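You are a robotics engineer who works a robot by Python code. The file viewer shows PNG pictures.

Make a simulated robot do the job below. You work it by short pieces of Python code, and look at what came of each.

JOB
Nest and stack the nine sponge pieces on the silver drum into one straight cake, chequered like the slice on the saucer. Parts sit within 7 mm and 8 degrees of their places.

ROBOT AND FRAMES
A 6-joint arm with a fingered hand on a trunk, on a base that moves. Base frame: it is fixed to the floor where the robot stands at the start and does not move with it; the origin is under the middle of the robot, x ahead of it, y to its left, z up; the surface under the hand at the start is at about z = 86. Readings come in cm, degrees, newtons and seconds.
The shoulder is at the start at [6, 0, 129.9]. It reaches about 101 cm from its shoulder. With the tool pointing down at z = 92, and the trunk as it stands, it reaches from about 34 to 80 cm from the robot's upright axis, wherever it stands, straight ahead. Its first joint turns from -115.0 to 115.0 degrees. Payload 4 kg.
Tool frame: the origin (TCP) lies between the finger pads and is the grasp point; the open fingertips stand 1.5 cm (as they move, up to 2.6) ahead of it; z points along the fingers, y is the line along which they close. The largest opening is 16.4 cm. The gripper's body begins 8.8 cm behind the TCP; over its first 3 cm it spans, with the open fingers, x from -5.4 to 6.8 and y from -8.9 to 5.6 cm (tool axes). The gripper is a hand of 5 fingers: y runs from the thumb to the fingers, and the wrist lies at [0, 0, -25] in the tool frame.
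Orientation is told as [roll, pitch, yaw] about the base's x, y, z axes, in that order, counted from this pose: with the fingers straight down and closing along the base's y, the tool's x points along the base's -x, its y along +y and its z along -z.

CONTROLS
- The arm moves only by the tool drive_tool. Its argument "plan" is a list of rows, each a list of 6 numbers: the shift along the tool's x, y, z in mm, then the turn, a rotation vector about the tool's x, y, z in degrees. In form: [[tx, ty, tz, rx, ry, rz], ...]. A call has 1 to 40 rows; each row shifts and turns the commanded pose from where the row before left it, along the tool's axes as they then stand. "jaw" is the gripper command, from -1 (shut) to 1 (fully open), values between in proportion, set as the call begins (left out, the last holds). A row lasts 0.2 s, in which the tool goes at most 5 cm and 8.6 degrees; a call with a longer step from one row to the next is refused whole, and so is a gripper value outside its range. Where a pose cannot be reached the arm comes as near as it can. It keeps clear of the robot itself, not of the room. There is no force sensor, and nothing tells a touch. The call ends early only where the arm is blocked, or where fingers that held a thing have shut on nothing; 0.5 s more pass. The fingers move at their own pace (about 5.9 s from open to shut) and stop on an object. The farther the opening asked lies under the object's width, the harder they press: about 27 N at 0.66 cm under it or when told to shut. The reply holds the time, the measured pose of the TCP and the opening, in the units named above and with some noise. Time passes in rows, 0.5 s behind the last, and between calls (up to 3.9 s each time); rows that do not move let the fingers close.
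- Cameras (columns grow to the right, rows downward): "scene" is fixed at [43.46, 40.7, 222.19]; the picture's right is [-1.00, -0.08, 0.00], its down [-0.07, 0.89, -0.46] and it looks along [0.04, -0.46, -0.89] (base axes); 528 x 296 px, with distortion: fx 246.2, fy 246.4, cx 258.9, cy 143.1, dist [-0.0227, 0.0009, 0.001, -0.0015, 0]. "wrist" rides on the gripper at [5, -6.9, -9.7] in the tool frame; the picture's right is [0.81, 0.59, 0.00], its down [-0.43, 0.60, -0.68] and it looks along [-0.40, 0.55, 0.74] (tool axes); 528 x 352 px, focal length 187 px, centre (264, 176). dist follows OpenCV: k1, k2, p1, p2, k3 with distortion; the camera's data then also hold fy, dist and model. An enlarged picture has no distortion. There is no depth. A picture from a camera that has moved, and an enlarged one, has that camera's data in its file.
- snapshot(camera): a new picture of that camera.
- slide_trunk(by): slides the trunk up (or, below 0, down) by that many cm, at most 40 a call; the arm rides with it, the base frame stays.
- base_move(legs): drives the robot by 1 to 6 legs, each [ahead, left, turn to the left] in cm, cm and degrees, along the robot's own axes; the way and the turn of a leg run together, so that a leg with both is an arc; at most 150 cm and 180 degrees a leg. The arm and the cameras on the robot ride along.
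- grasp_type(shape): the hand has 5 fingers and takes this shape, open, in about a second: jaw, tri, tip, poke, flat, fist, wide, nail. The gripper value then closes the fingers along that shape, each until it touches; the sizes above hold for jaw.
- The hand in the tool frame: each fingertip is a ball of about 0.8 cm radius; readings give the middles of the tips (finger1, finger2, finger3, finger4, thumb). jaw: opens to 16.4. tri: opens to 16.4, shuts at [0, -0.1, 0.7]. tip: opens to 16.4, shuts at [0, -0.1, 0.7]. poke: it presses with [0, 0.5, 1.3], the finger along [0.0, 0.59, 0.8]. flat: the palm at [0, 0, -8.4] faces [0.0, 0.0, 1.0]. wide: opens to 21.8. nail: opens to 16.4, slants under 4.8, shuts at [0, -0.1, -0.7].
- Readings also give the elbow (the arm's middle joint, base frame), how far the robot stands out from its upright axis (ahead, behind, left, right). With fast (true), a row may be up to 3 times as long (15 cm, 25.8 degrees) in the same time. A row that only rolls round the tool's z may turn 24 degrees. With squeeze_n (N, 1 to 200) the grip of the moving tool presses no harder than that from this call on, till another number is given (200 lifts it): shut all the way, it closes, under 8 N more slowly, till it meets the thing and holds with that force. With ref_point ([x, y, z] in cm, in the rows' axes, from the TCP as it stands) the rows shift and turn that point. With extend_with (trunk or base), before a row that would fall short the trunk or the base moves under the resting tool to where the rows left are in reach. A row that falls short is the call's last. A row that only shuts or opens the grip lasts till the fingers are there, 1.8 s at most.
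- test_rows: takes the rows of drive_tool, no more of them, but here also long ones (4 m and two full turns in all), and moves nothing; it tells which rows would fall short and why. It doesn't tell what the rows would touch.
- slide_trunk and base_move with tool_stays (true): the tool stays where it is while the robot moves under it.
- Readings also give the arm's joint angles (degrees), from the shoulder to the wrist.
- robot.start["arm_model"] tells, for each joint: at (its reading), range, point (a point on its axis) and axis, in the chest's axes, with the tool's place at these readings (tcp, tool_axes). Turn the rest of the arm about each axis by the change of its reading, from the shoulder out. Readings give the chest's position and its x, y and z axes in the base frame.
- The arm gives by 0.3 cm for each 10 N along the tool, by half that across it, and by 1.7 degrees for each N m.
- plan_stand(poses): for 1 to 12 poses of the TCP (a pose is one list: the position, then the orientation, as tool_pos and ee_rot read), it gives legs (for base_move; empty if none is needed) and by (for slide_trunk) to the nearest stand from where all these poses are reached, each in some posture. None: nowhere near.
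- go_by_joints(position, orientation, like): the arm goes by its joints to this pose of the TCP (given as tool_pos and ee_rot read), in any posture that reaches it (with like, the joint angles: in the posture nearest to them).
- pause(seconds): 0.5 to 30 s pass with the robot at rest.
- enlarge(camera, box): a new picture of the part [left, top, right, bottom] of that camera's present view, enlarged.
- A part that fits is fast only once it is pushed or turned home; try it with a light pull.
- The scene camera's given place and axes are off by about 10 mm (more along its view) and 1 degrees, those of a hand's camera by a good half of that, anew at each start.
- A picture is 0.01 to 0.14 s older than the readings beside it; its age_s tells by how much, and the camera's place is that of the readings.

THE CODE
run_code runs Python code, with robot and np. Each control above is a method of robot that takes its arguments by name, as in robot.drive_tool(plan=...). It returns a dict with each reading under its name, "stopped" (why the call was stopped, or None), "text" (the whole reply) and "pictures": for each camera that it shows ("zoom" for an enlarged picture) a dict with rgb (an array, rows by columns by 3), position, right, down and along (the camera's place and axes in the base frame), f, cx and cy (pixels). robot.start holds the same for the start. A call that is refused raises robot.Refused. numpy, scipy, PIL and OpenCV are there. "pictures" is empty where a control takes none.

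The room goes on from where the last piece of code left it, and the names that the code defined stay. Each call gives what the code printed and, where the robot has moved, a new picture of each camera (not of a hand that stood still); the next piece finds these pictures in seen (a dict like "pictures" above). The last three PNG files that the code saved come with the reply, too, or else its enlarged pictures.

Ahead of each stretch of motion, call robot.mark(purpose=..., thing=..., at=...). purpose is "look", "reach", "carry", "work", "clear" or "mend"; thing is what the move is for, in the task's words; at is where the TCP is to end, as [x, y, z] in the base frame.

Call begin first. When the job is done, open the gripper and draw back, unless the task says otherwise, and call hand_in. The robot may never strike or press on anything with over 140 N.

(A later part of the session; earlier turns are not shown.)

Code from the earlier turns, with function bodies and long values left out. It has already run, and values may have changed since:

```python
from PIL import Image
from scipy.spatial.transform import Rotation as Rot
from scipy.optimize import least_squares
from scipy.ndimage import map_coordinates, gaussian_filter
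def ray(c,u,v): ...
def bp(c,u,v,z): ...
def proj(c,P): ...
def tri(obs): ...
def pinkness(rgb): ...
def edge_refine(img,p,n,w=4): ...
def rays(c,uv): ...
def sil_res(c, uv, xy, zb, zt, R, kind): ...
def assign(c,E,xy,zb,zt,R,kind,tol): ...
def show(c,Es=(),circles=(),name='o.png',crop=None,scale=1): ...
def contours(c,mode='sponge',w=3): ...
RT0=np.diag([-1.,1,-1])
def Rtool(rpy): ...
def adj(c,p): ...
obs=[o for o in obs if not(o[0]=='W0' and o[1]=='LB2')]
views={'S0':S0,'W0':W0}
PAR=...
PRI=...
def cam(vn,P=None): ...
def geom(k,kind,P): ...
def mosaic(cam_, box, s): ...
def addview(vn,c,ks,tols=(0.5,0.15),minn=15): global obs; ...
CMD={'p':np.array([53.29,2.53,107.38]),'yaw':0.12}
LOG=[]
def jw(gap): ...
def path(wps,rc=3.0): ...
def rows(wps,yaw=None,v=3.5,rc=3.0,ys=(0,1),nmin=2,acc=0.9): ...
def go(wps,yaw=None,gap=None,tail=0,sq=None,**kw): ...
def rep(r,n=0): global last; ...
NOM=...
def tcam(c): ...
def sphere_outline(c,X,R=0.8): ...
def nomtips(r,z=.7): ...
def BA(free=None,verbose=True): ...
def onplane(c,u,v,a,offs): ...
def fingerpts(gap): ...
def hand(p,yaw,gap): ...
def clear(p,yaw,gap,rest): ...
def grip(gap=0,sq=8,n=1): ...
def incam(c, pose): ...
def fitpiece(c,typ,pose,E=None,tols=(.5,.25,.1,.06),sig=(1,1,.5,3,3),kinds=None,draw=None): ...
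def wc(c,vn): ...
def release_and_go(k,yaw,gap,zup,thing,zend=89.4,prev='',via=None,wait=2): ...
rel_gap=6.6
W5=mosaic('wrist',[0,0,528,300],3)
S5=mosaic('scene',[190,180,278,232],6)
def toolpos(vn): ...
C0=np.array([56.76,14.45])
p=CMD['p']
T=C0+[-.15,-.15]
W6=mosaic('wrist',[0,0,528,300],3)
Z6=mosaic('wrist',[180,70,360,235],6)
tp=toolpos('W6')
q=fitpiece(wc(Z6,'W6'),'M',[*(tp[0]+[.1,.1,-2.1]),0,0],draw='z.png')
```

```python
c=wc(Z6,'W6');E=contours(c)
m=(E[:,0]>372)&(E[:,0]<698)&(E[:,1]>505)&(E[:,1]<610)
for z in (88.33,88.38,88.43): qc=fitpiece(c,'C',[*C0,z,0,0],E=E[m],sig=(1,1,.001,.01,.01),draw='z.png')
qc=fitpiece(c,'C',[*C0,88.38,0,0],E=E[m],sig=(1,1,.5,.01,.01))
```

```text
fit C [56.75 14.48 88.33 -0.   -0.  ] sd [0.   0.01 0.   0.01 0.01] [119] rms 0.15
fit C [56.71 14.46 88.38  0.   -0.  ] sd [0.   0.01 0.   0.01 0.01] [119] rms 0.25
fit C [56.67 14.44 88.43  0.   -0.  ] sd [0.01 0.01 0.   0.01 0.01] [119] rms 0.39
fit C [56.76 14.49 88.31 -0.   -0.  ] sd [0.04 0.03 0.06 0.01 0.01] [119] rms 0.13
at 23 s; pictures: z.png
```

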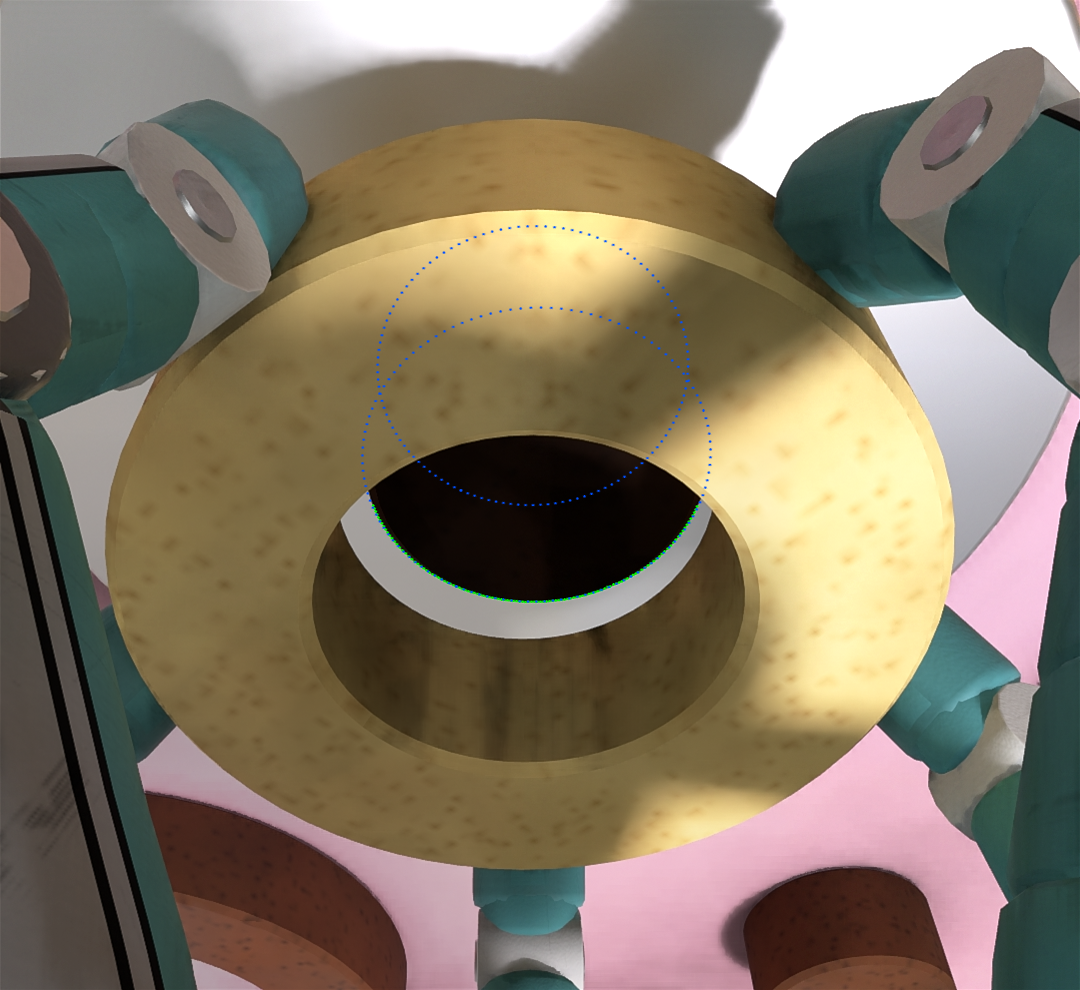

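```python
p=CMD['p']
r=go([p+[.07,.21,-.35],p+[.07,.21,-3.4]],v=.6,acc=.4,rc=.15)
def look(vn,ks,zbox=[180,70,360,235],zs=6):
    W=mosaic('wrist',[0,0,528,300],3)
    addview(vn,W,ks)
    Z=mosaic('wrist',zbox,zs)
    BA(free=['n_'+vn]); print('tool',toolpos(vn),'cmd',CMD['p'].round(2))
    return W,wc(Z,vn)
W7,c=look('W7',['LB1','LB2','CB2','LY','drum','saucer'])
q=fitpiece(c,'M',[*(toolpos('W7')[0]+[.1,-.1,-2.06]),0,0],draw='z.png')
```

```text
t 25.0 rows 8 stopped None pos [56.86, 14.5, 90.5] err [ 0.18 -0.01  0.  ] rot [-0.1, 0.0, -25.2] gap 9.48
  tips r [5.45 5.29 5.34 5.53 5.63] z [0.61 0.56 0.55 0.55 0.67] q [-2.2, 32.0, 0.0, 111.7, 0.0, 36.3, -62.5] chest [1.72, 12.58, 117.97]
W7 [-0.31  0.08 -0.06  0.1   0.22 -0.04] [('LB1', 'o', 54), ('LB2', 'o', 39), ('CB2', 'o', 59), ('LY', 'o', 212), ('LY', 'i', 88), ('drum', 't', 340), ('saucer', 't', 65)]
n_W7 [-0.25  0.02 -0.04 -0.05  0.13  0.  ] 
cost 200.71842051709623
tool (array([56.79, 14.45, 90.42]), array([  0.16,  -0.05, -25.15])) cmd [56.68 14.51 90.5 ]
fit M [56.88 14.37 88.36  0.42 -0.13] sd [0.   0.   0.01 0.08 0.09] [521] rms 1.17
at 25 s; pictures: scene, wrist, z.png
```

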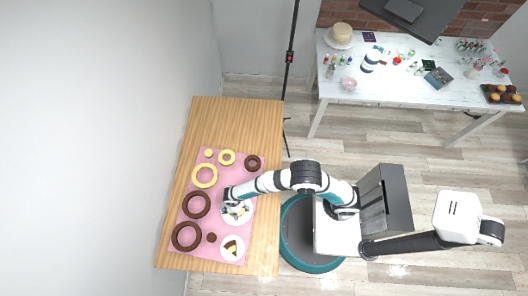

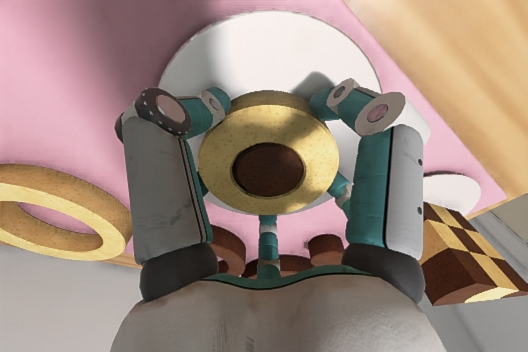

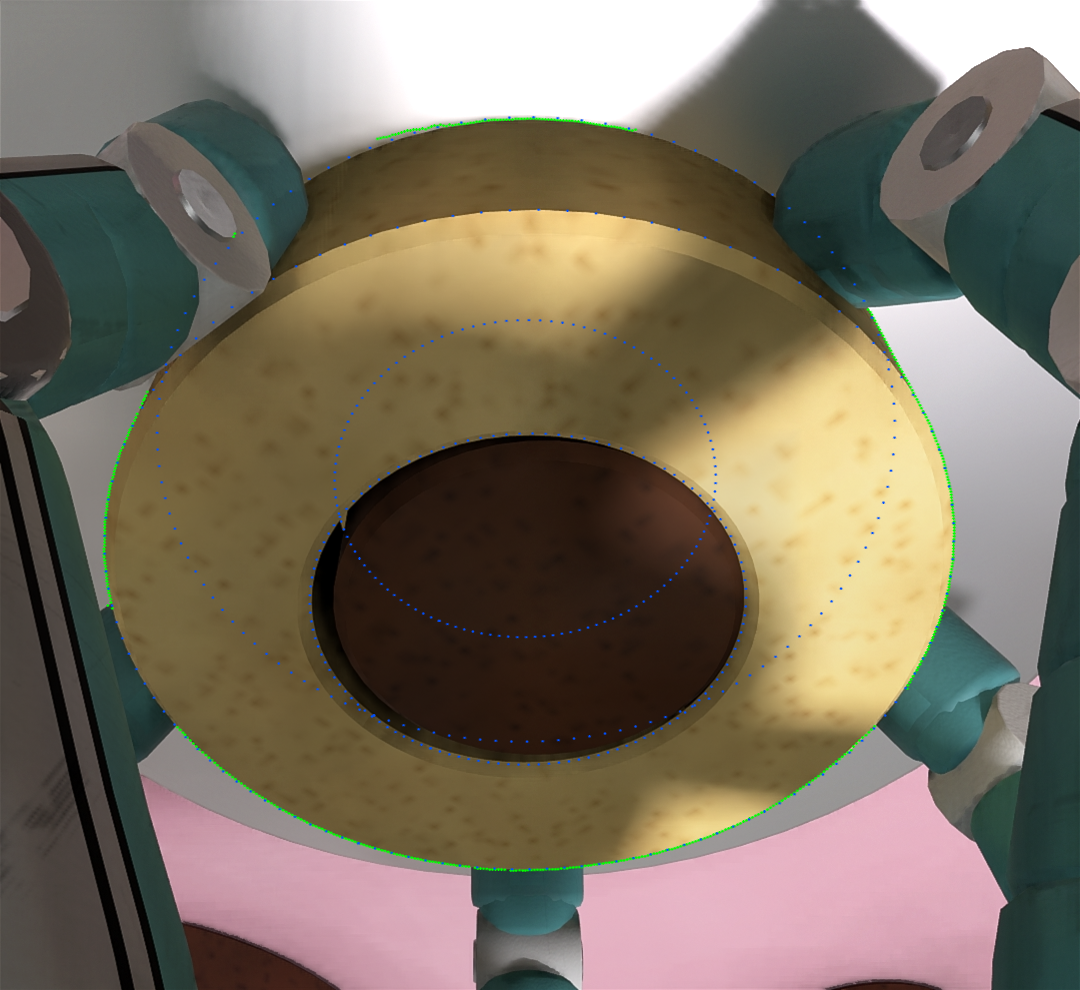

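```python
for k in PRI:
    if k[:2]=='n_': PRI[k]=(np.zeros(6),np.array([.12]*3+[.1]*3))
_addview=addview
def addview(vn,c,ks,**kw):
    _addview(vn,c,ks,**kw)
    if vn[0]=='W': PRI['n_'+vn]=(np.zeros(6),np.array([.12]*3+[.1]*3))
BA()
rel_gap=11.6
r=release_and_go('LB2',-42,16.4,95.5,'large brown ring for the bottom layer',prev='yellow middle ring',zend=89.4)
W8,c=look('W8',['LB1','LB2','CB2'],zbox=[150,20,390,260],zs=4)
show(W8,[o[3] for o in obs if o[0]=='W8'])
```

```text
S [ 0.48 -0.12 -0.22 -0.92  0.03 -0.52] [0.33 0.28 0.34 0.12 0.15 0.15]
W [-0.5   0.37 -0.97  0.35  0.36 -0.06] [0.04 0.03 0.08 0.05 0.12 0.13]
zm [87.02] [0.1]
H [2.61] [0.01]
RC [2.47] [0.01]
RM [4.96 2.61] [0.01 0.01]
RL [7.49 5.09] [0.02 0.02]
drum [56.88 14.54 88.21  8.91] [0.07 0.07 0.1  0.03]
saucer [56.35 34.2  87.71  6.19] [0.12 0.12 0.1  0.02]
CB1 [50.52 -1.06] [0.06 0.05]
CB2 [67.61 30.34] [0.12 0.11]
CY [ 77.04 -15.74] [0.11 0.09]
MB [ 50.74 -11.94] [0.07 0.06]
MY1 [61.72 -2.49] [0.07 0.06]
MY2 [ 66.08 -13.99] [0.08 0.07]
LY [76.82 -2.  ] [0.1  0.08]
LB1 [78.53 14.38] [0.11 0.1 ]
LB2 [80.33 30.81] [0.14 0.13]
n_W0 [-0.02 -0.03 -0.06 -0.05 -0.04 -0.05] 
n_W1 [ 0.05  0.01 -0.01 -0.03  0.02 -0.06] 
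n_W2 [ 0.01  0.02 -0.01 -0.03 -0.04  0.01] 
n_W3 [ 0.04  0.04 -0.03  0.05  0.09  0.02] 
n_W4 [ 0.04  0.05 -0.03  0.09 -0.08 -0.05] 
n_W5 [ 0.   -0.1  -0.03  0.08 -0.02  0.11] 
n_W6 [ 0.05 -0.06  0.06 -0.14 -0.05  0.05] 
n_W7 [-0.21  0.05 -0.05  0.03  0.13 -0.01] 
cost 188.88633815210395
t 26.5 rows 1 stopped None pos [56.88, 14.5, 90.55] err [ 0.2  -0.01  0.05] rot [-0.1, 0.0, -25.2] gap 11.5
  tips r [6.65 6.56 6.52 6.62 6.6 ] z [0.69 0.73 0.61 0.71 0.67] q [-2.2, 31.9, 0.0, 111.7, 0.0, 36.3, -62.5] chest [1.71, 12.58, 117.97]
t 30.4 rows 17 stopped None pos [80.51, 30.69, 89.17] err [ 0.18 -0.12 -0.23] rot [0.0, 0.1, -42.2] gap 16.39
  tips r [9.   8.91 8.99 9.12 8.94] z [0.68 0.68 0.68 0.73 0.68] q [-13.9, 75.7, 0.0, 31.9, 0.1, 72.3, -33.9] chest [1.74, 12.64, 117.94]
W8 [ 0.25  0.13  0.01  0.55 -0.35 -0.02] [('LB1', 'o', 73), ('LB1', 'i', 216), ('LB2', 'o', 194), ('LB2', 'i', 304)]
n_W8 [ 0.19  0.05 -0.02  0.16 -0.16  0.03] 
cost 214.0334257571658
tool (array([80.46, 30.81, 89.24]), array([ -0.08,   0.  , -42.39])) cmd [80.33 30.81 89.4 ]
at 30 s; pictures: scene, wrist, o.png
```

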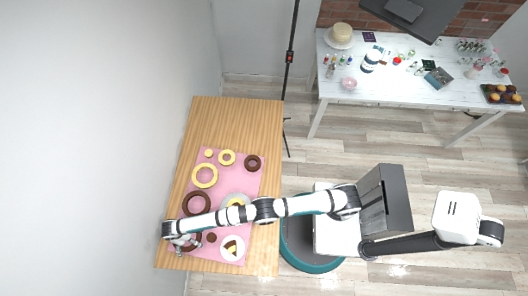

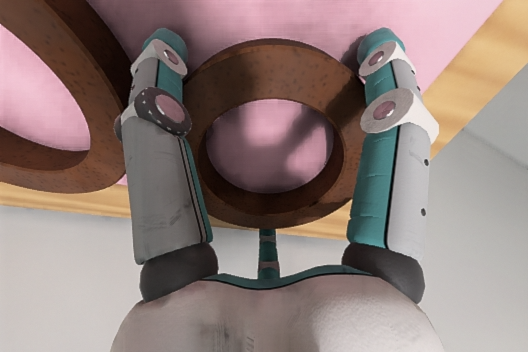

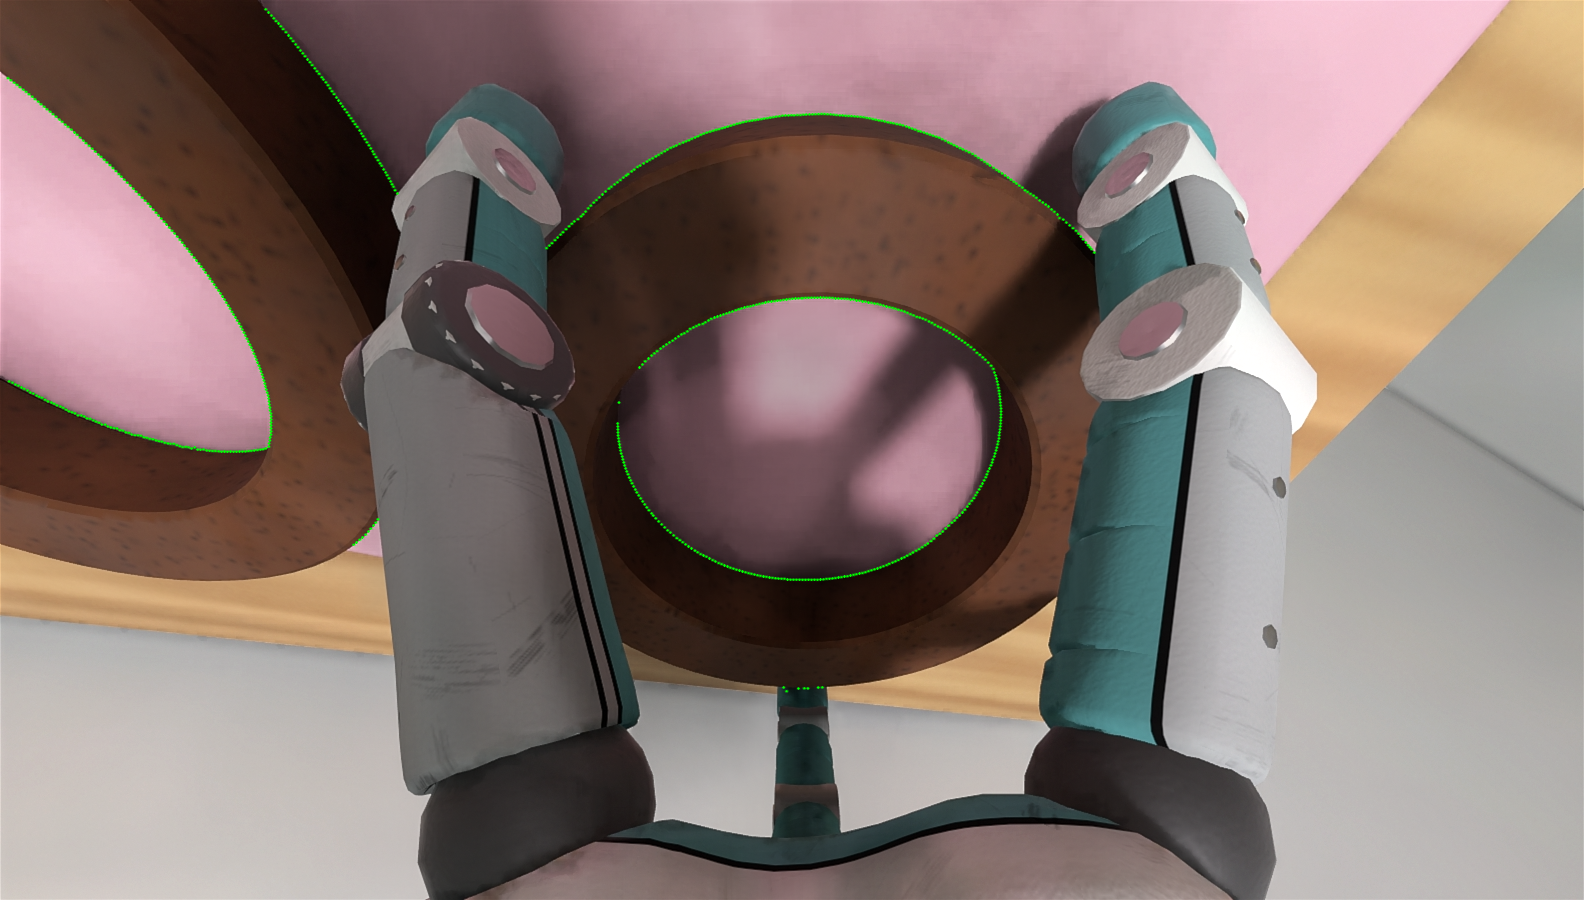

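```python
r=grip(0,8)
robot.mark(purpose='carry',thing='large brown ring around the yellow middle ring',at=[56.9,14.4,90.5])
p=CMD['p']; T=np.array([56.87,14.42])+[-.05,-.05]
r=go([[p[0],p[1],95.6],[*T,95.6],[*T,93.8]],yaw=-25,v=2.8,rc=[2.6,1.6])
W9,c=look('W9',['LB1','CB2','LY','drum','saucer'],zbox=[150,10,390,250],zs=4)
q=fitpiece(c,'L',[*(toolpos('W9')[0]+[.05,.05,-2.1]),0,0],draw='z.png')
show(W9,[o[3] for o in obs if o[0]=='W9'])
```

```text
t 32.9 rows 1 stopped None pos [80.3, 30.68, 89.19] err [-0.03 -0.13 -0.21] rot [-0.1, 0.0, -42.2] gap 14.56
  tips r [8.08 7.98 7.89 7.96 8.14] z [0.75 0.7  0.68 0.76 0.71] q [-13.9, 75.3, 0.0, 32.5, 0.0, 72.1, -33.9] chest [1.75, 12.64, 117.94]
t 37.2 rows 17 stopped None pos [56.83, 14.49, 93.74] err [ 0.01  0.12 -0.06] rot [-0.2, 0.1, -25.2] gap 14.56
  tips r [8.02 7.91 7.8  7.92 8.14] z [0.72 0.68 0.7  0.66 0.71] q [-2.1, 28.3, 0.0, 111.5, -0.2, 40.3, -62.3] chest [1.67, 12.63, 117.9]
W9 [-0.09 -0.08  0.01 -0.2  -0.   -0.11] [('LB1', 'o', 34), ('LB1', 'i', 37), ('CB2', 'o', 72), ('LY', 'o', 114), ('LY', 'i', 160), ('drum', 't', 193), ('saucer', 't', 59)]
n_W9 [-0.08 -0.02 -0.   -0.07 -0.02 -0.1 ] 
cost 234.84729743438544
tool (array([56.83, 14.38, 93.68]), array([ -0.12,  -0.14, -25.21])) cmd [56.82 14.37 93.8 ]
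fit L [56.93 14.31 91.64 -0.77 -0.2 ] sd [0.   0.   0.01 0.11 0.12] [248, 164] rms 0.82
at 37 s; pictures: scene, wrist, z.png, o.png
```

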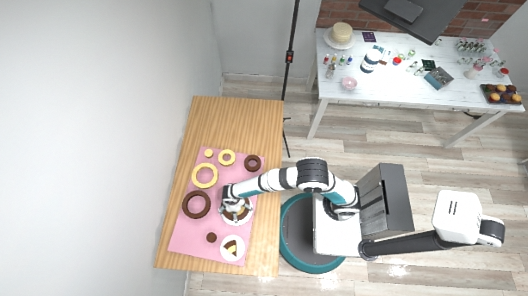

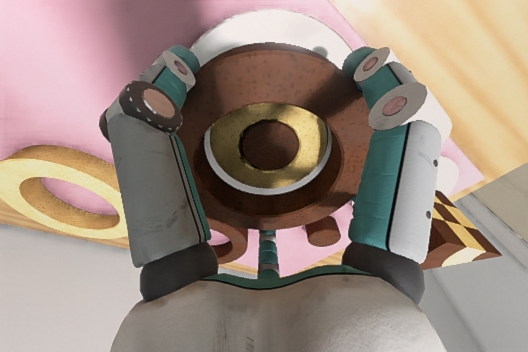

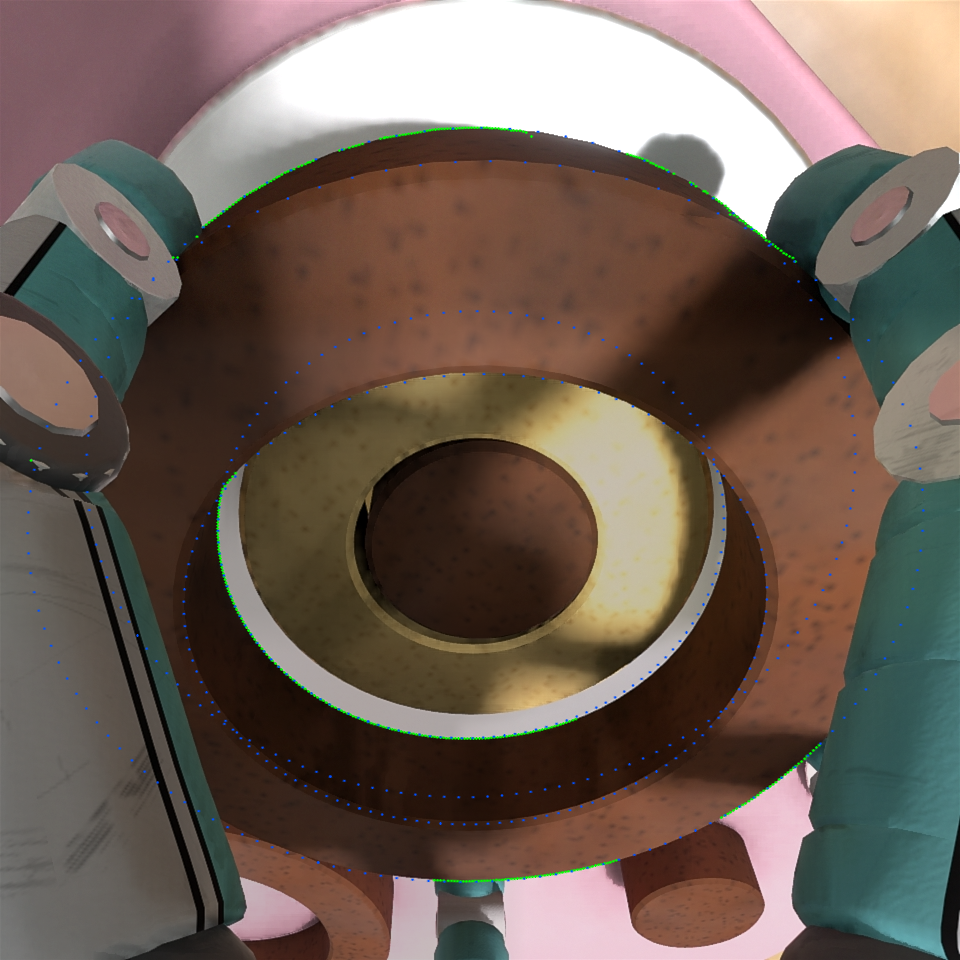

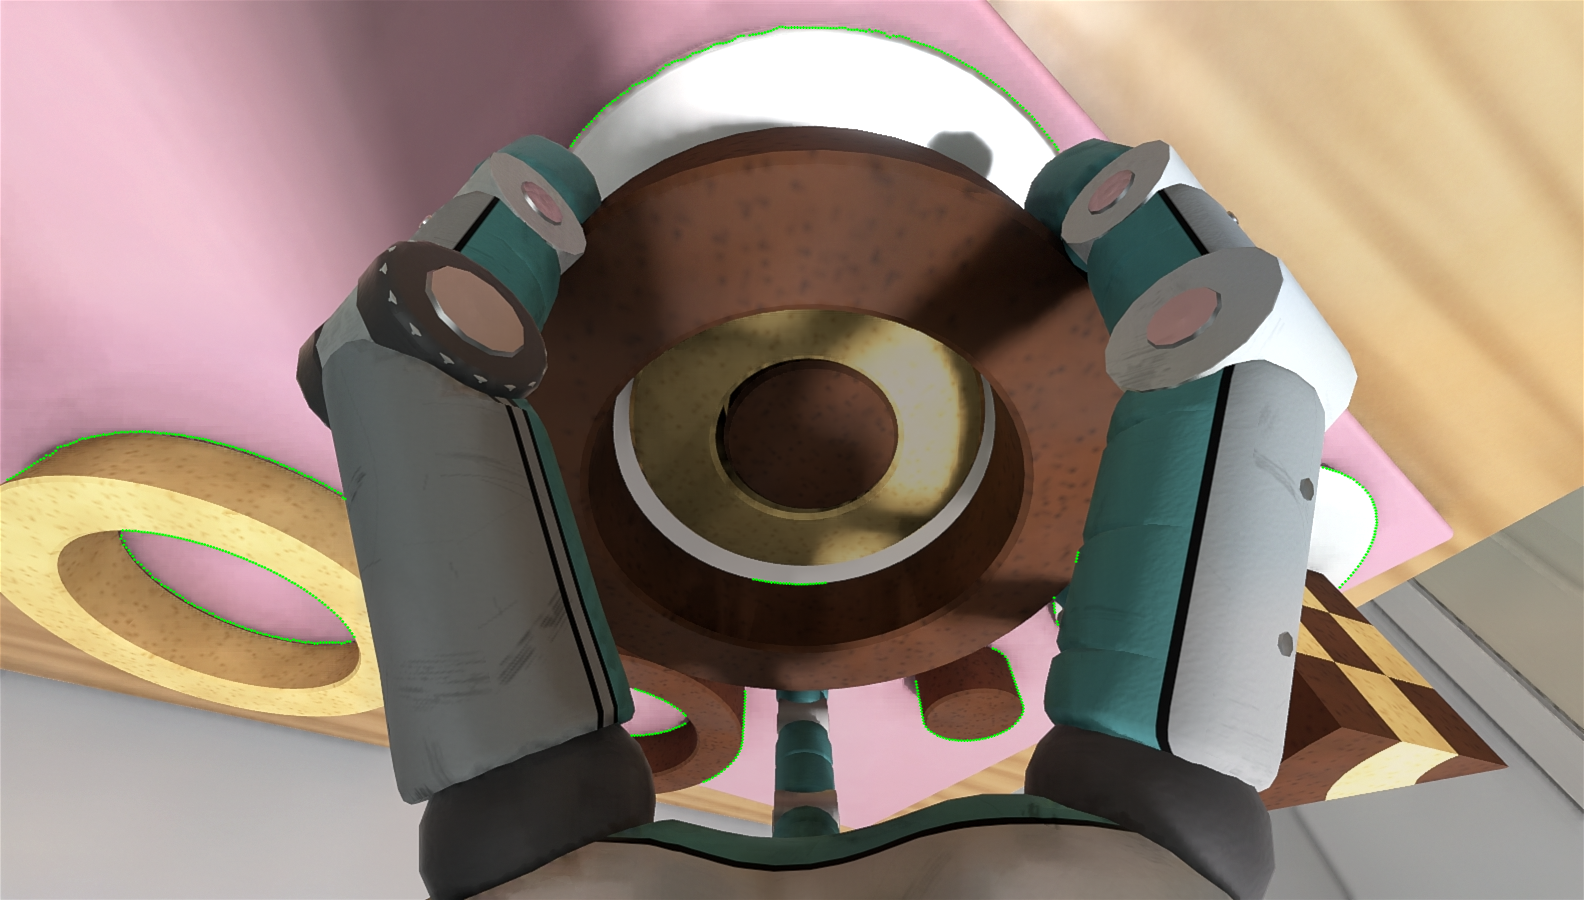

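```python
def track(c,pose,z,R,arange,w=8,thr=4):
    # edge points near the circle (z,R) of a piece; arange: degrees from the far side as seen from the camera
    cc=incam(c,pose)
    if 'sm' not in c: c['sm']=gaussian_filter(np.sqrt(c['rgb'].astype(float))*16,(.9,.9,0))
    img=c['sm'];H,W=img.shape[:2]
    a0=np.arctan2(-cc['position'][1],-cc['position'][0]);out=[]
    for lo,hi in arange:
        for a in a0+np.radians(np.arange(lo,hi,2.)):
            f=lambda a:proj(cc,[R*np.cos(a),R*np.sin(a),z])
            p=f(a);t=f(a+.01)-f(a-.01);t/=np.linalg.norm(t);n=np.array([t[1],-t[0]])
            if not(w+3<p[0]<W-w-3 and w+3<p[1]<H-w-3): continue
            s=np.arange(-w,w+.01,.25);col=0
            for o in(-1.5,0,1.5):
                P=p+o*t+s[:,None]*n
                col=col+np.stack([map_coordinates(img[...,k],[P[:,1],P[:,0]],order=1) for k in range(3)],-1)/3
            g=np.linalg.norm(col[6:]-col[:-6],axis=1);i=g.argmax()
            if g[i]<thr or i in(0,len(g)-1): continue
            out.append([*(p+s[i+3]*n),*n])
    return np.array(out).reshape(-1,4)
def fitarcs(c,pose,arcs,sig=(1,1,.5,2,2),ws=(10,5,3)):
    pose0=np.array(pose,float);pose=pose0.copy()
    for w in ws:
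        A=[(z,R,track(c,pose,z,R,ar,w)) for z,R,ar in arcs];A=[a for a in A if len(a[2])]
        s=least_squares(lambda p:np.concatenate([sil_res(incam(c,p),e,np.zeros(2),0,z,R,'t')[0]*.5 for z,R,e in A]+[(p-pose0)/np.array(sig)]),pose,loss='cauchy',f_scale=max(.5,w/8))
        pose=s.x
    print('arcs',pose.round(2),'sd',np.sqrt(np.diag(np.linalg.pinv(s.jac.T@s.jac))).round(2),[len(a[2]) for a in A],'med',(2*np.median(np.abs(s.fun[:-5]))).round(2))
    return pose,[a[2] for a in A]
np.set_printoptions(suppress=True)
H_=PAR['H'][0];RC=PAR['RC'][0];RMo,RMi=PAR['RM'];RLo,RLi=PAR['RL']
ARC_L=[(0,RLi,[(-90,90)]),(H_,RLi,[(-180,180)]),(H_,RLo,[(-45,45),(150,210)]),(0,RLo,[(150,210)])]
ARC_M=[(0,RMi,[(-65,65)]),(H_,RMi,[(-180,180)]),(H_,RMo,[(-115,115),(150,210)]),(0,RMo,[(152,208)])]
qL,E1=fitarcs(c,q,ARC_L,ws=(4,3))
qM,E2=fitarcs(c,[56.87,14.42,88.33,0,0],[(H_,RMo,[(-95,95)]),(H_,RMi,[(-180,180)])],sig=(1,1,.3,.3,.3),ws=(5,3))
show(c,E1+E2,name='z.png')
```

```text
arcs [56.94 14.31 91.59 -0.58 -0.36] sd [0.01 0.01 0.01 0.13 0.11] [57, 142, 72, 30] med 0.58
arcs [56.95 14.45 88.2  -0.04 -0.17] sd [0.03 0.02 0.03 0.2  0.27] [95, 177] med 0.44
at 37 s; pictures: z.png
```

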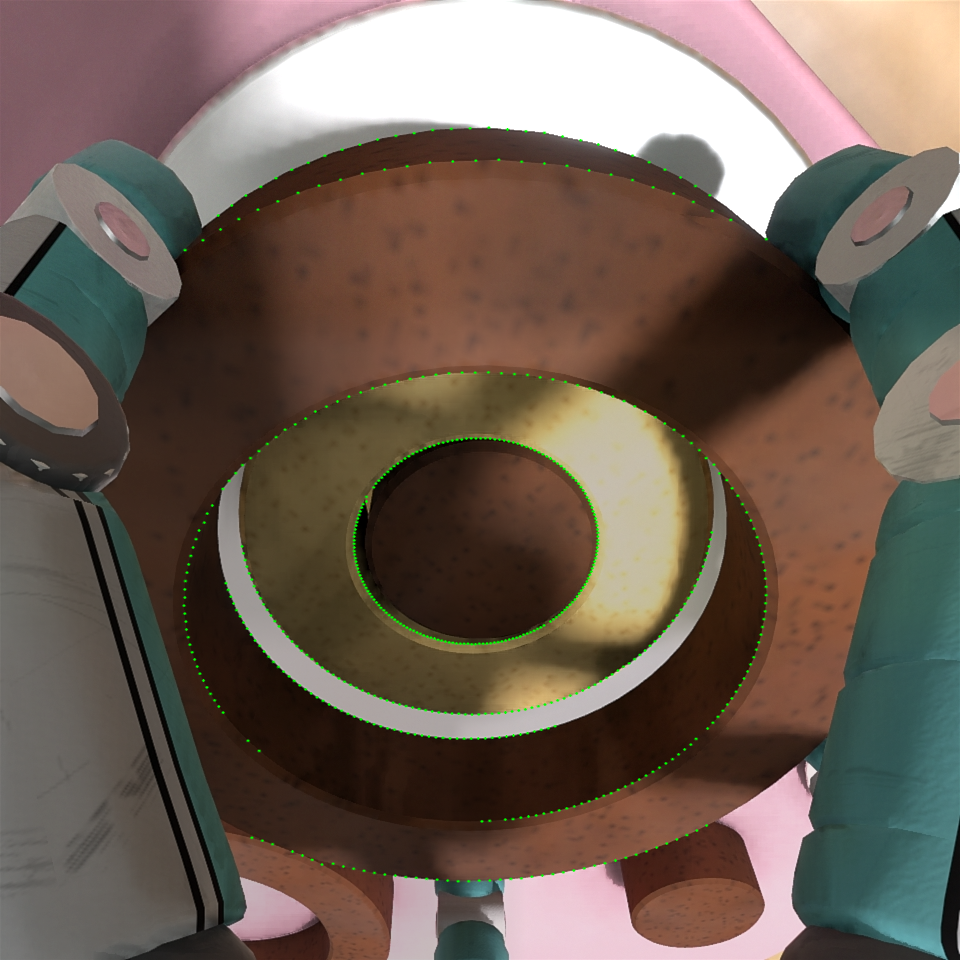

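```python
p=CMD['p']
r=go([p+[-.06,.17,-.35],p+[-.08,.17,-3.35]],v=.6,acc=.4,rc=.15)
W10,c=look('W10',['LB1','CB2','LY','drum','saucer'],zbox=[150,10,390,250],zs=4)
qL,E1=fitarcs(c,[*(toolpos('W10')[0]+qL[:3]-toolpos('W9')[0]),0,0],ARC_L[1:],ws=(6,3))
qM,E2=fitarcs(c,[56.9,14.45,88.27,0,0],[(H_,RMo,[(-95,95)]),(H_,RMi,[(-180,180)])],sig=(1,1,.3,.3,.3),ws=(6,3))
show(c,E1+E2,name='z.png')
```

```text
t 39.2 rows 8 stopped None pos [56.84, 14.6, 90.47] err [0.1  0.06 0.02] rot [-0.1, 0.1, -25.2] gap 14.6
  tips r [8.02 7.91 7.8  7.92 8.14] z [0.72 0.83 0.7  0.66 0.71] q [-2.4, 32.1, 0.0, 111.5, -0.2, 36.5, -62.1] chest [1.67, 12.63, 117.9]
W10 [-0.07  0.04  0.06  0.1   0.15 -0.12] [('LB1', 'o', 69), ('CB2', 'o', 69), ('LY', 'o', 195), ('LY', 'i', 128), ('drum', 't', 165), ('saucer', 't', 72)]
n_W10 [-0.03  0.    0.07 -0.    0.1  -0.1 ] 
cost 260.14014414858394
tool (array([56.83, 14.61, 90.44]), array([ -0.15,  -0.04, -25.18])) cmd [56.74 14.54 90.45]
arcs [56.93 14.55 88.3  -0.2   0.07] sd [0.01 0.01 0.01 0.12 0.11] [164, 73, 30] med 0.51
arcs [57.01 14.52 88.19  0.37 -0.75] sd [0.02 0.01 0.02 0.17 0.18] [82, 151] med 0.24
at 39 s; pictures: scene, wrist, z.png
```

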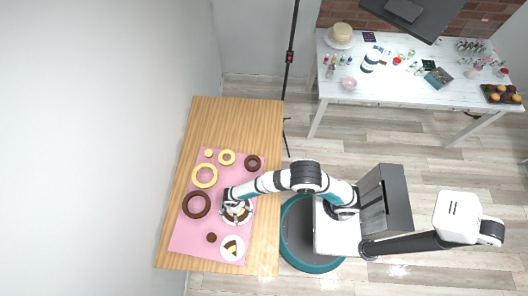

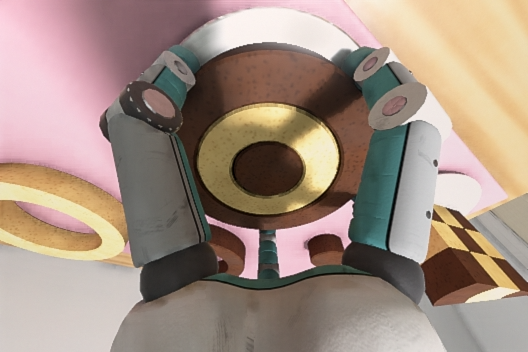

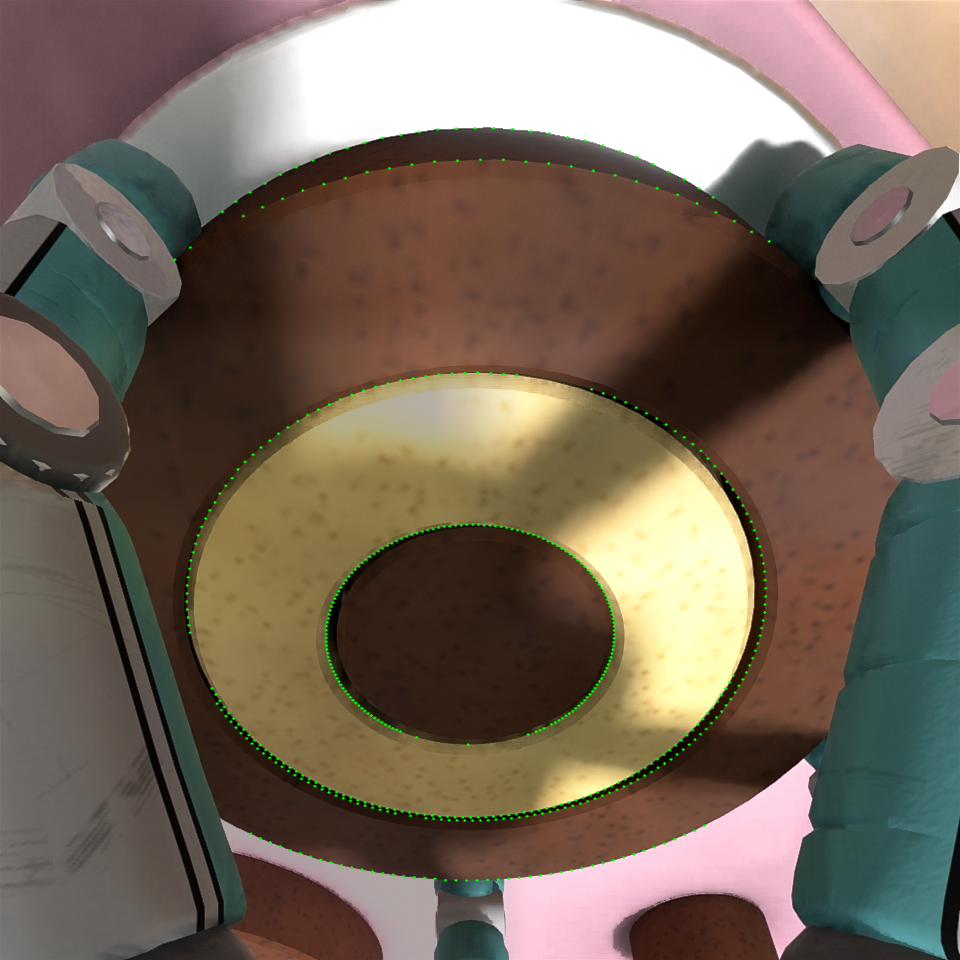

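```python
def release_lift(gap,dz,thing,wait=3):
    p=CMD['p'].copy()
    robot.mark(purpose='clear',thing=thing,at=(p+[0,0,dz]).round(1).tolist())
    R,p2,y=rows([p+[0,0,dz]],v=2.0)
    r=robot.drive_tool(plan=[[0]*6]*wait+R,jaw=jw(gap)); CMD['p']=p2
    return rep(r,len(R)+wait)
r=release_lift(16.4,4.0,'large brown ring')
robot.mark(purpose='reach',thing='yellow sponge core for the middle layer',at=[*PAR['CY'].round(1).tolist(),89.4])
T=PAR['CY']+[-.05,-.05]
r=go([[*T,94.5],[*T,89.5]],yaw=3,gap=6.6,v=2.2,rc=2.2,ys=(0,.8))
W11,c=look('W11',['CY','MY2','LY','LB1'])
show(W11,[o[3] for o in obs if o[0]=='W11'])
S=mosaic('scene',[190,180,278,232],6); cs=adj(S,PAR['S'])
q,E=fitarcs(cs,[56.9,14.5,88.3,0,0],[(H_,RLo,[(-90,90)]),(0,RLo,[(90,270)])],sig=(1,1,.01,.01,.01),ws=(4,2))
Image.fromarray(S['rgb']).resize((1056,624),Image.BICUBIC).save('z.png')
```

```text
t 42.3 rows 8 stopped None pos [56.83, 14.55, 94.51] err [0.09 0.01 0.06] rot [-0.2, 0.0, -25.3] gap 16.35
  tips r [9.01 8.95 8.99 9.   9.01] z [0.64 0.54 0.56 0.57 0.7 ] q [-2.3, 27.4, 0.0, 111.5, -0.2, 41.2, -62.2] chest [1.65, 12.63, 117.9]
t 47.8 rows 22 stopped None pos [76.86, -15.82, 89.45] err [-0.13 -0.03 -0.05] rot [0.2, 0.1, 2.7] gap 6.51
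  tips r [4.1  4.05 4.04 4.09 4.11] z [0.67 0.62 0.75 0.66 0.71] q [22.4, 74.4, 0.0, 33.7, 0.2, 71.8, -115.1] chest [1.82, 12.4, 118.01]
W11 [ 0.08 -0.14 -0.06 -0.16 -0.18 -0.18] [('CY', 'o', 185), ('MY2', 'o', 200), ('MY2', 'i', 71), ('LY', 'i', 74)]
n_W11 [ 0.05 -0.12 -0.04 -0.08 -0.08 -0.12] 
cost 274.07184253005795
tool (array([ 76.84, -15.82,  89.54]), array([ 0.29, -0.14,  2.78])) cmd [ 76.99 -15.79  89.5 ]
arcs [56.86 14.53 88.3   0.    0.  ] sd [0.02 0.02 0.01 0.01 0.01] [90, 87] med 0.23
at 48 s; pictures: scene, wrist, o.png, z.png
```

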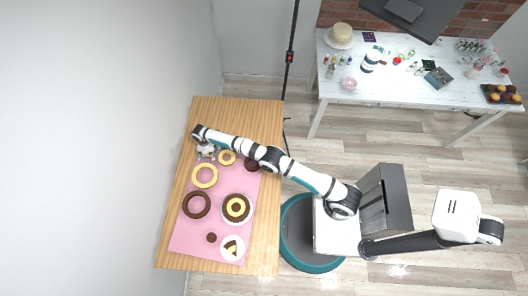

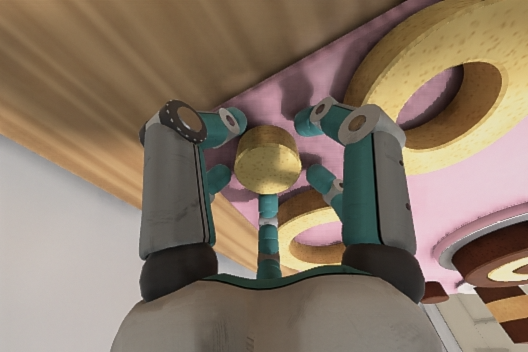

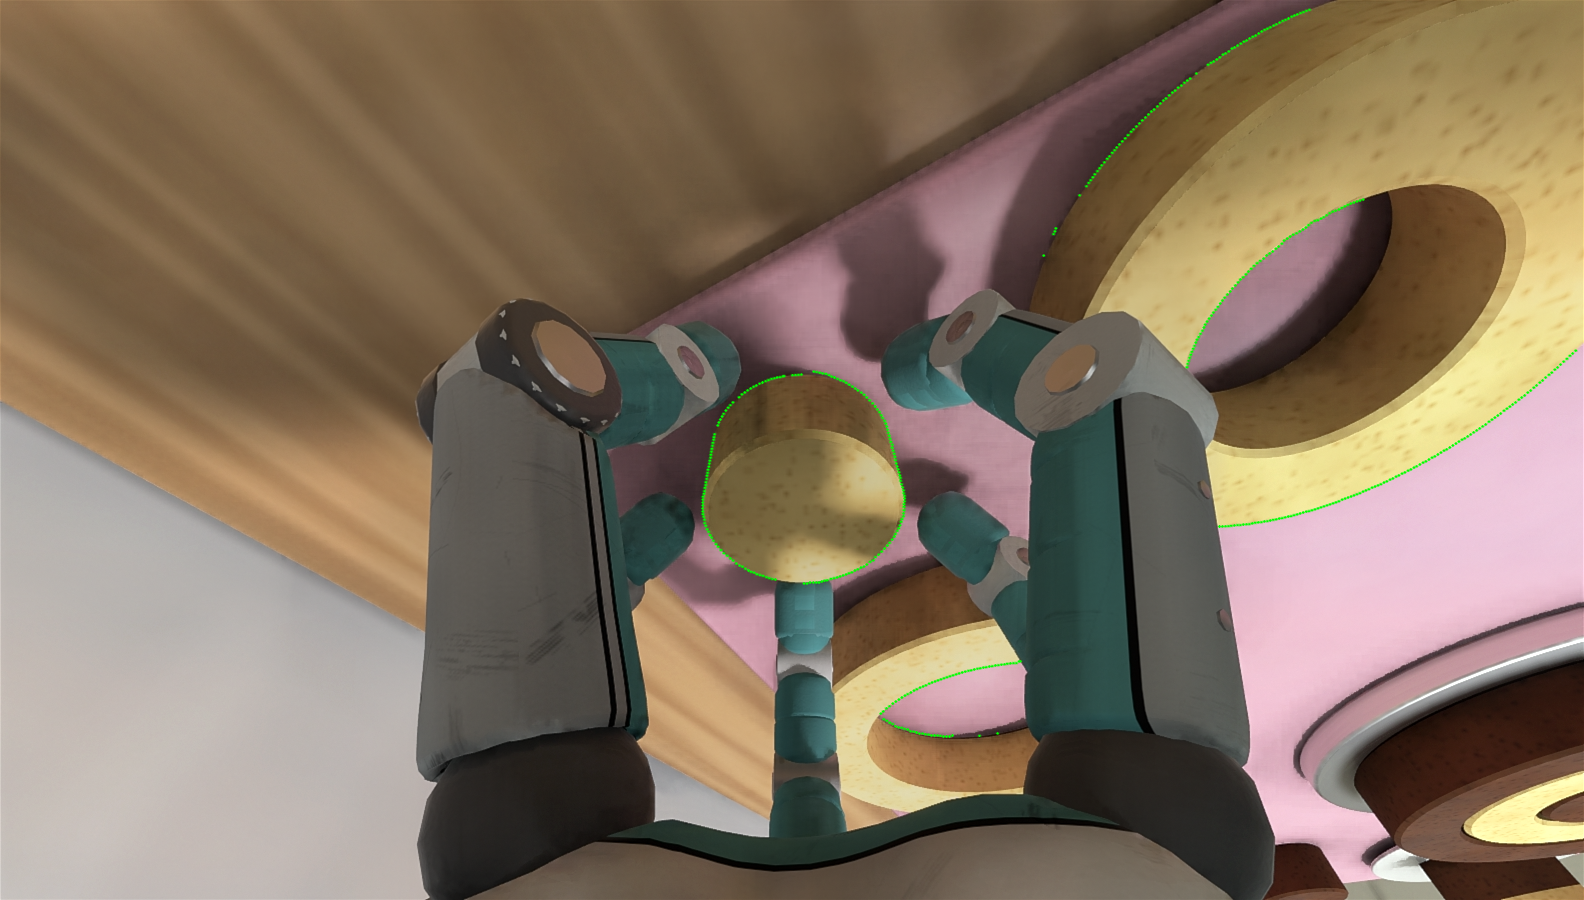

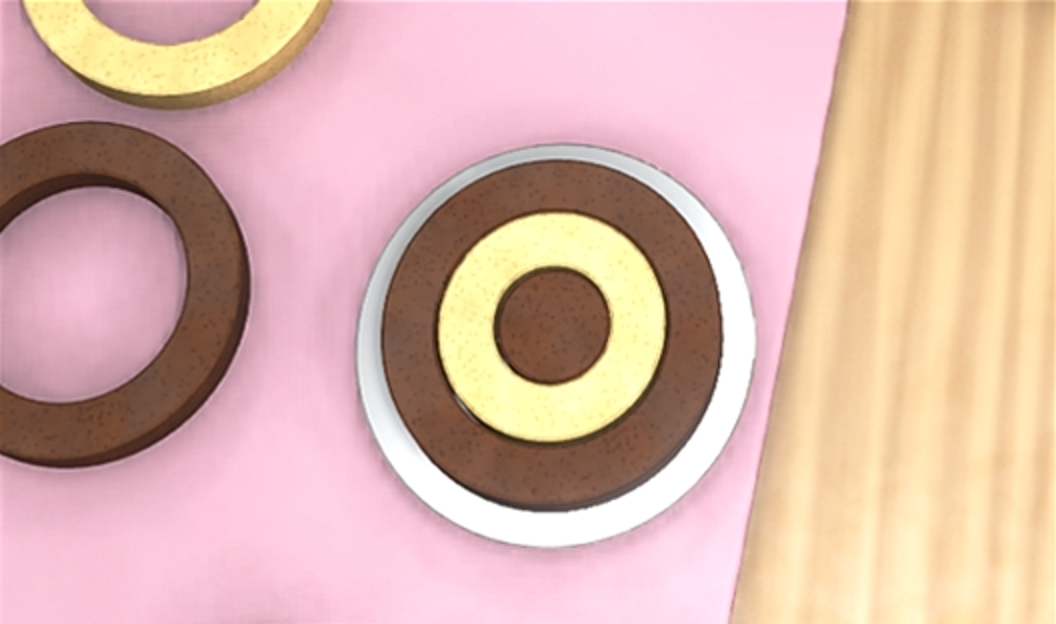

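```python
r=grip(0,8)
CK=np.array([56.88,14.52])
robot.mark(purpose='carry',thing='yellow sponge core onto the middle of the bottom layer',at=[56.9,14.5,93.5])
p=CMD['p']; T=CK+[-.15,-.08]
r=go([[p[0],p[1],95.8],[*T,95.8],[*T,94.2]],yaw=-15,v=3.0,rc=[2.8,1.5])
W12,c=look('W12',['LB1','CB2','LY','MY2','drum','saucer'],zbox=[150,10,390,250],zs=4)
ARC_C=[(H_,RC,[(-180,180)]),(0,RC,[(155,205)])]
qC,E1=fitarcs(c,[*(toolpos('W12')[0]+[.15,.05,-2.4]),0,0],ARC_C,ws=(10,5,3),sig=(1,1,.3,1,1))
qL,E2=fitarcs(c,[*CK,88.28,0,0],[(H_,RLo,[(140,220)]),(0,RLo,[(145,215)]),(H_,RLo,[(-30,-8),(8,30)])],sig=(1,1,.05,.2,.2),ws=(5,3))
show(c,E1+E2,name='z.png')
```

```text
t 49.2 rows 1 stopped None pos [76.86, -15.81, 89.41] err [-0.13 -0.02 -0.09] rot [0.2, 0.1, 2.7] gap 4.53
  tips r [2.93 3.05 3.07 3.12 3.09] z [0.64 0.57 0.57 0.59 0.61] q [22.4, 74.5, 0.0, 33.7, 0.2, 71.9, -115.1] chest [1.82, 12.4, 118.01]
t 54.2 rows 19 stopped None pos [56.89, 14.43, 93.95] err [ 0.16 -0.01 -0.25] rot [0.2, 0.2, -15.1] gap 4.53
  tips r [2.93 2.91 2.97 3.12 3.09] z [0.64 0.63 0.63 0.59 0.61] q [-1.9, 27.9, 0.0, 111.5, 0.4, 40.5, -73.2] chest [1.7, 12.47, 117.91]
W12 [ 0.07 -0.01  0.05 -0.15 -0.05 -0.17] [('LB1', 'o', 95), ('CB2', 'o', 96), ('LY', 'o', 172), ('LY', 'i', 178), ('drum', 't', 304), ('saucer', 't', 37)]
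n_W12 [ 0.06  0.03  0.04 -0.07 -0.02 -0.15] 
cost 288.3179443616407
tool (array([56.9 , 14.41, 94.  ]), array([  0.28,  -0.07, -15.05])) cmd [56.73 14.44 94.2 ]
arcs [57.14 14.54 91.61  0.36 -0.53] sd [0.03 0.02 0.03 0.28 0.3 ] [175, 25] med 0.26
arcs [56.88 14.61 88.24  0.19 -0.16] sd [0.01 0.01 0.02 0.26 0.24] [36, 35, 20] med 0.2
at 54 s; pictures: scene, wrist, z.png
```

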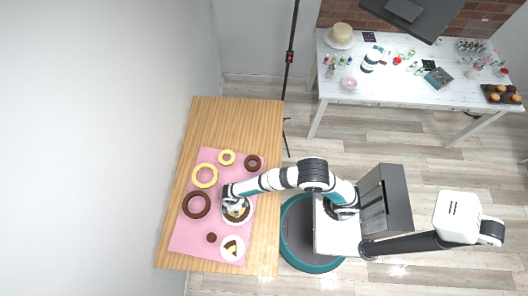

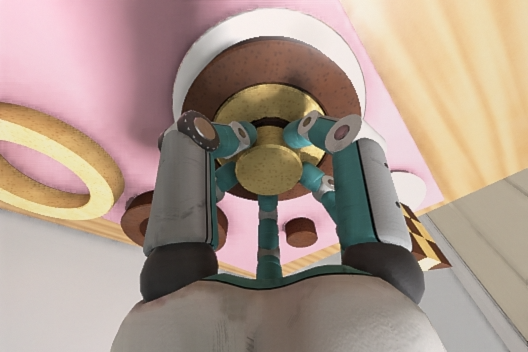

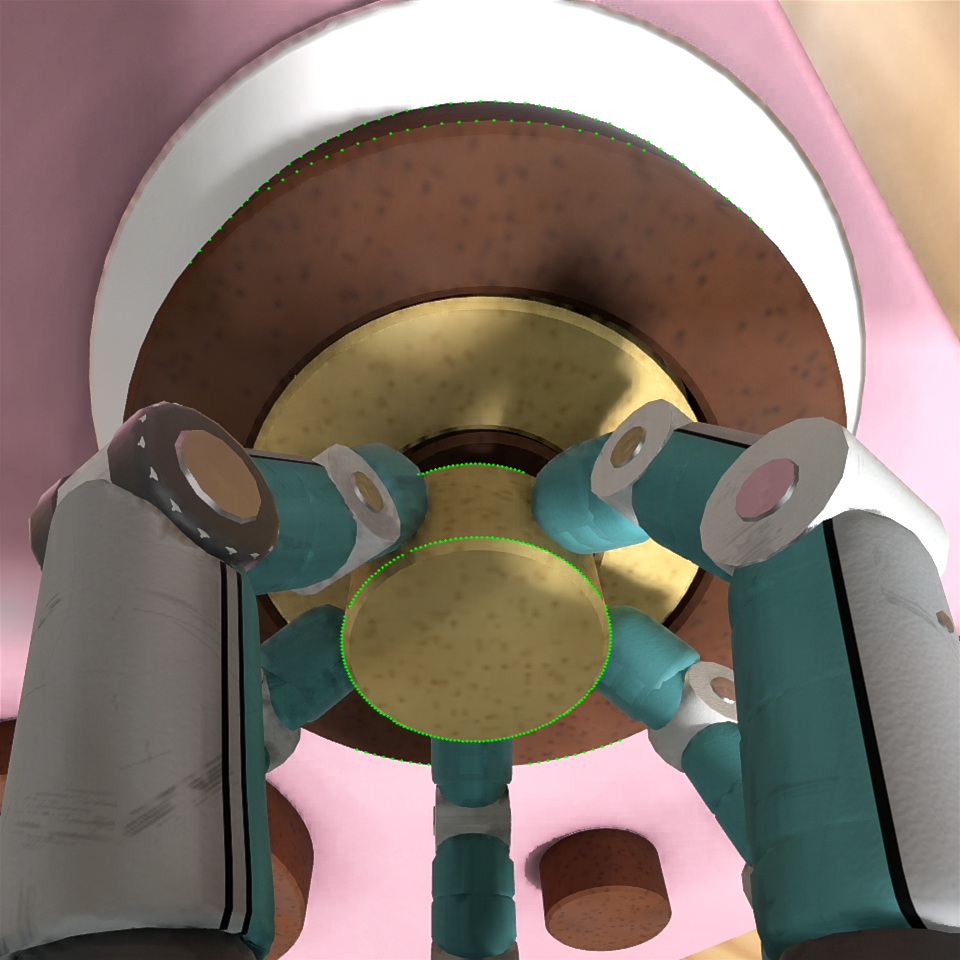

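```python
r=go([CMD['p']+[-.15,.03,-.62]],v=.4,acc=.5)
W13,c=look('W13',['LB1','CB2','LY','MY2','drum','saucer'],zbox=[150,10,390,250],zs=4)
qC,E1=fitarcs(c,[*(toolpos('W13')[0]+qC[:3]-toolpos('W12')[0]),0,0],ARC_C,ws=(6,3),sig=(1,1,.3,1,1))
qL,E2=fitarcs(c,[*CK,88.28,0,0],[(H_,RLo,[(140,220)]),(0,RLo,[(145,215)]),(H_,RLo,[(-30,-8),(8,30)])],sig=(1,1,.05,.2,.2),ws=(5,3))
show(c,E1+E2,name='z.png')
```

```text
t 55.1 rows 3 stopped None pos [56.75, 14.48, 93.45] err [ 0.17  0.01 -0.13] rot [0.2, 0.2, -15.1] gap 4.52
  tips r [2.93 2.96 3.09 3.12 3.09] z [0.64 0.55 0.56 0.59 0.61] q [-2.0, 28.2, 0.0, 112.0, 0.4, 39.7, -73.2] chest [1.7, 12.47, 117.91]
W13 [-0.04  0.03  0.05 -0.19 -0.14 -0.08] [('LB1', 'o', 100), ('CB2', 'o', 97), ('LY', 'o', 168), ('LY', 'i', 169), ('drum', 't', 309), ('saucer', 't', 71)]
n_W13 [-0.06  0.07  0.05 -0.08 -0.11 -0.06] 
cost 303.82163278479516
tool (array([56.7 , 14.46, 93.52]), array([  0.26,  -0.08, -15.01])) cmd [56.58 14.47 93.58]
arcs [56.94 14.6  91.13  0.33 -0.48] sd [0.03 0.03 0.03 0.29 0.3 ] [174, 25] med 0.39
arcs [56.89 14.6  88.24  0.14 -0.24] sd [0.01 0.01 0.02 0.25 0.23] [35, 35, 22] med 0.2
at 55 s; pictures: scene, wrist, z.png
```

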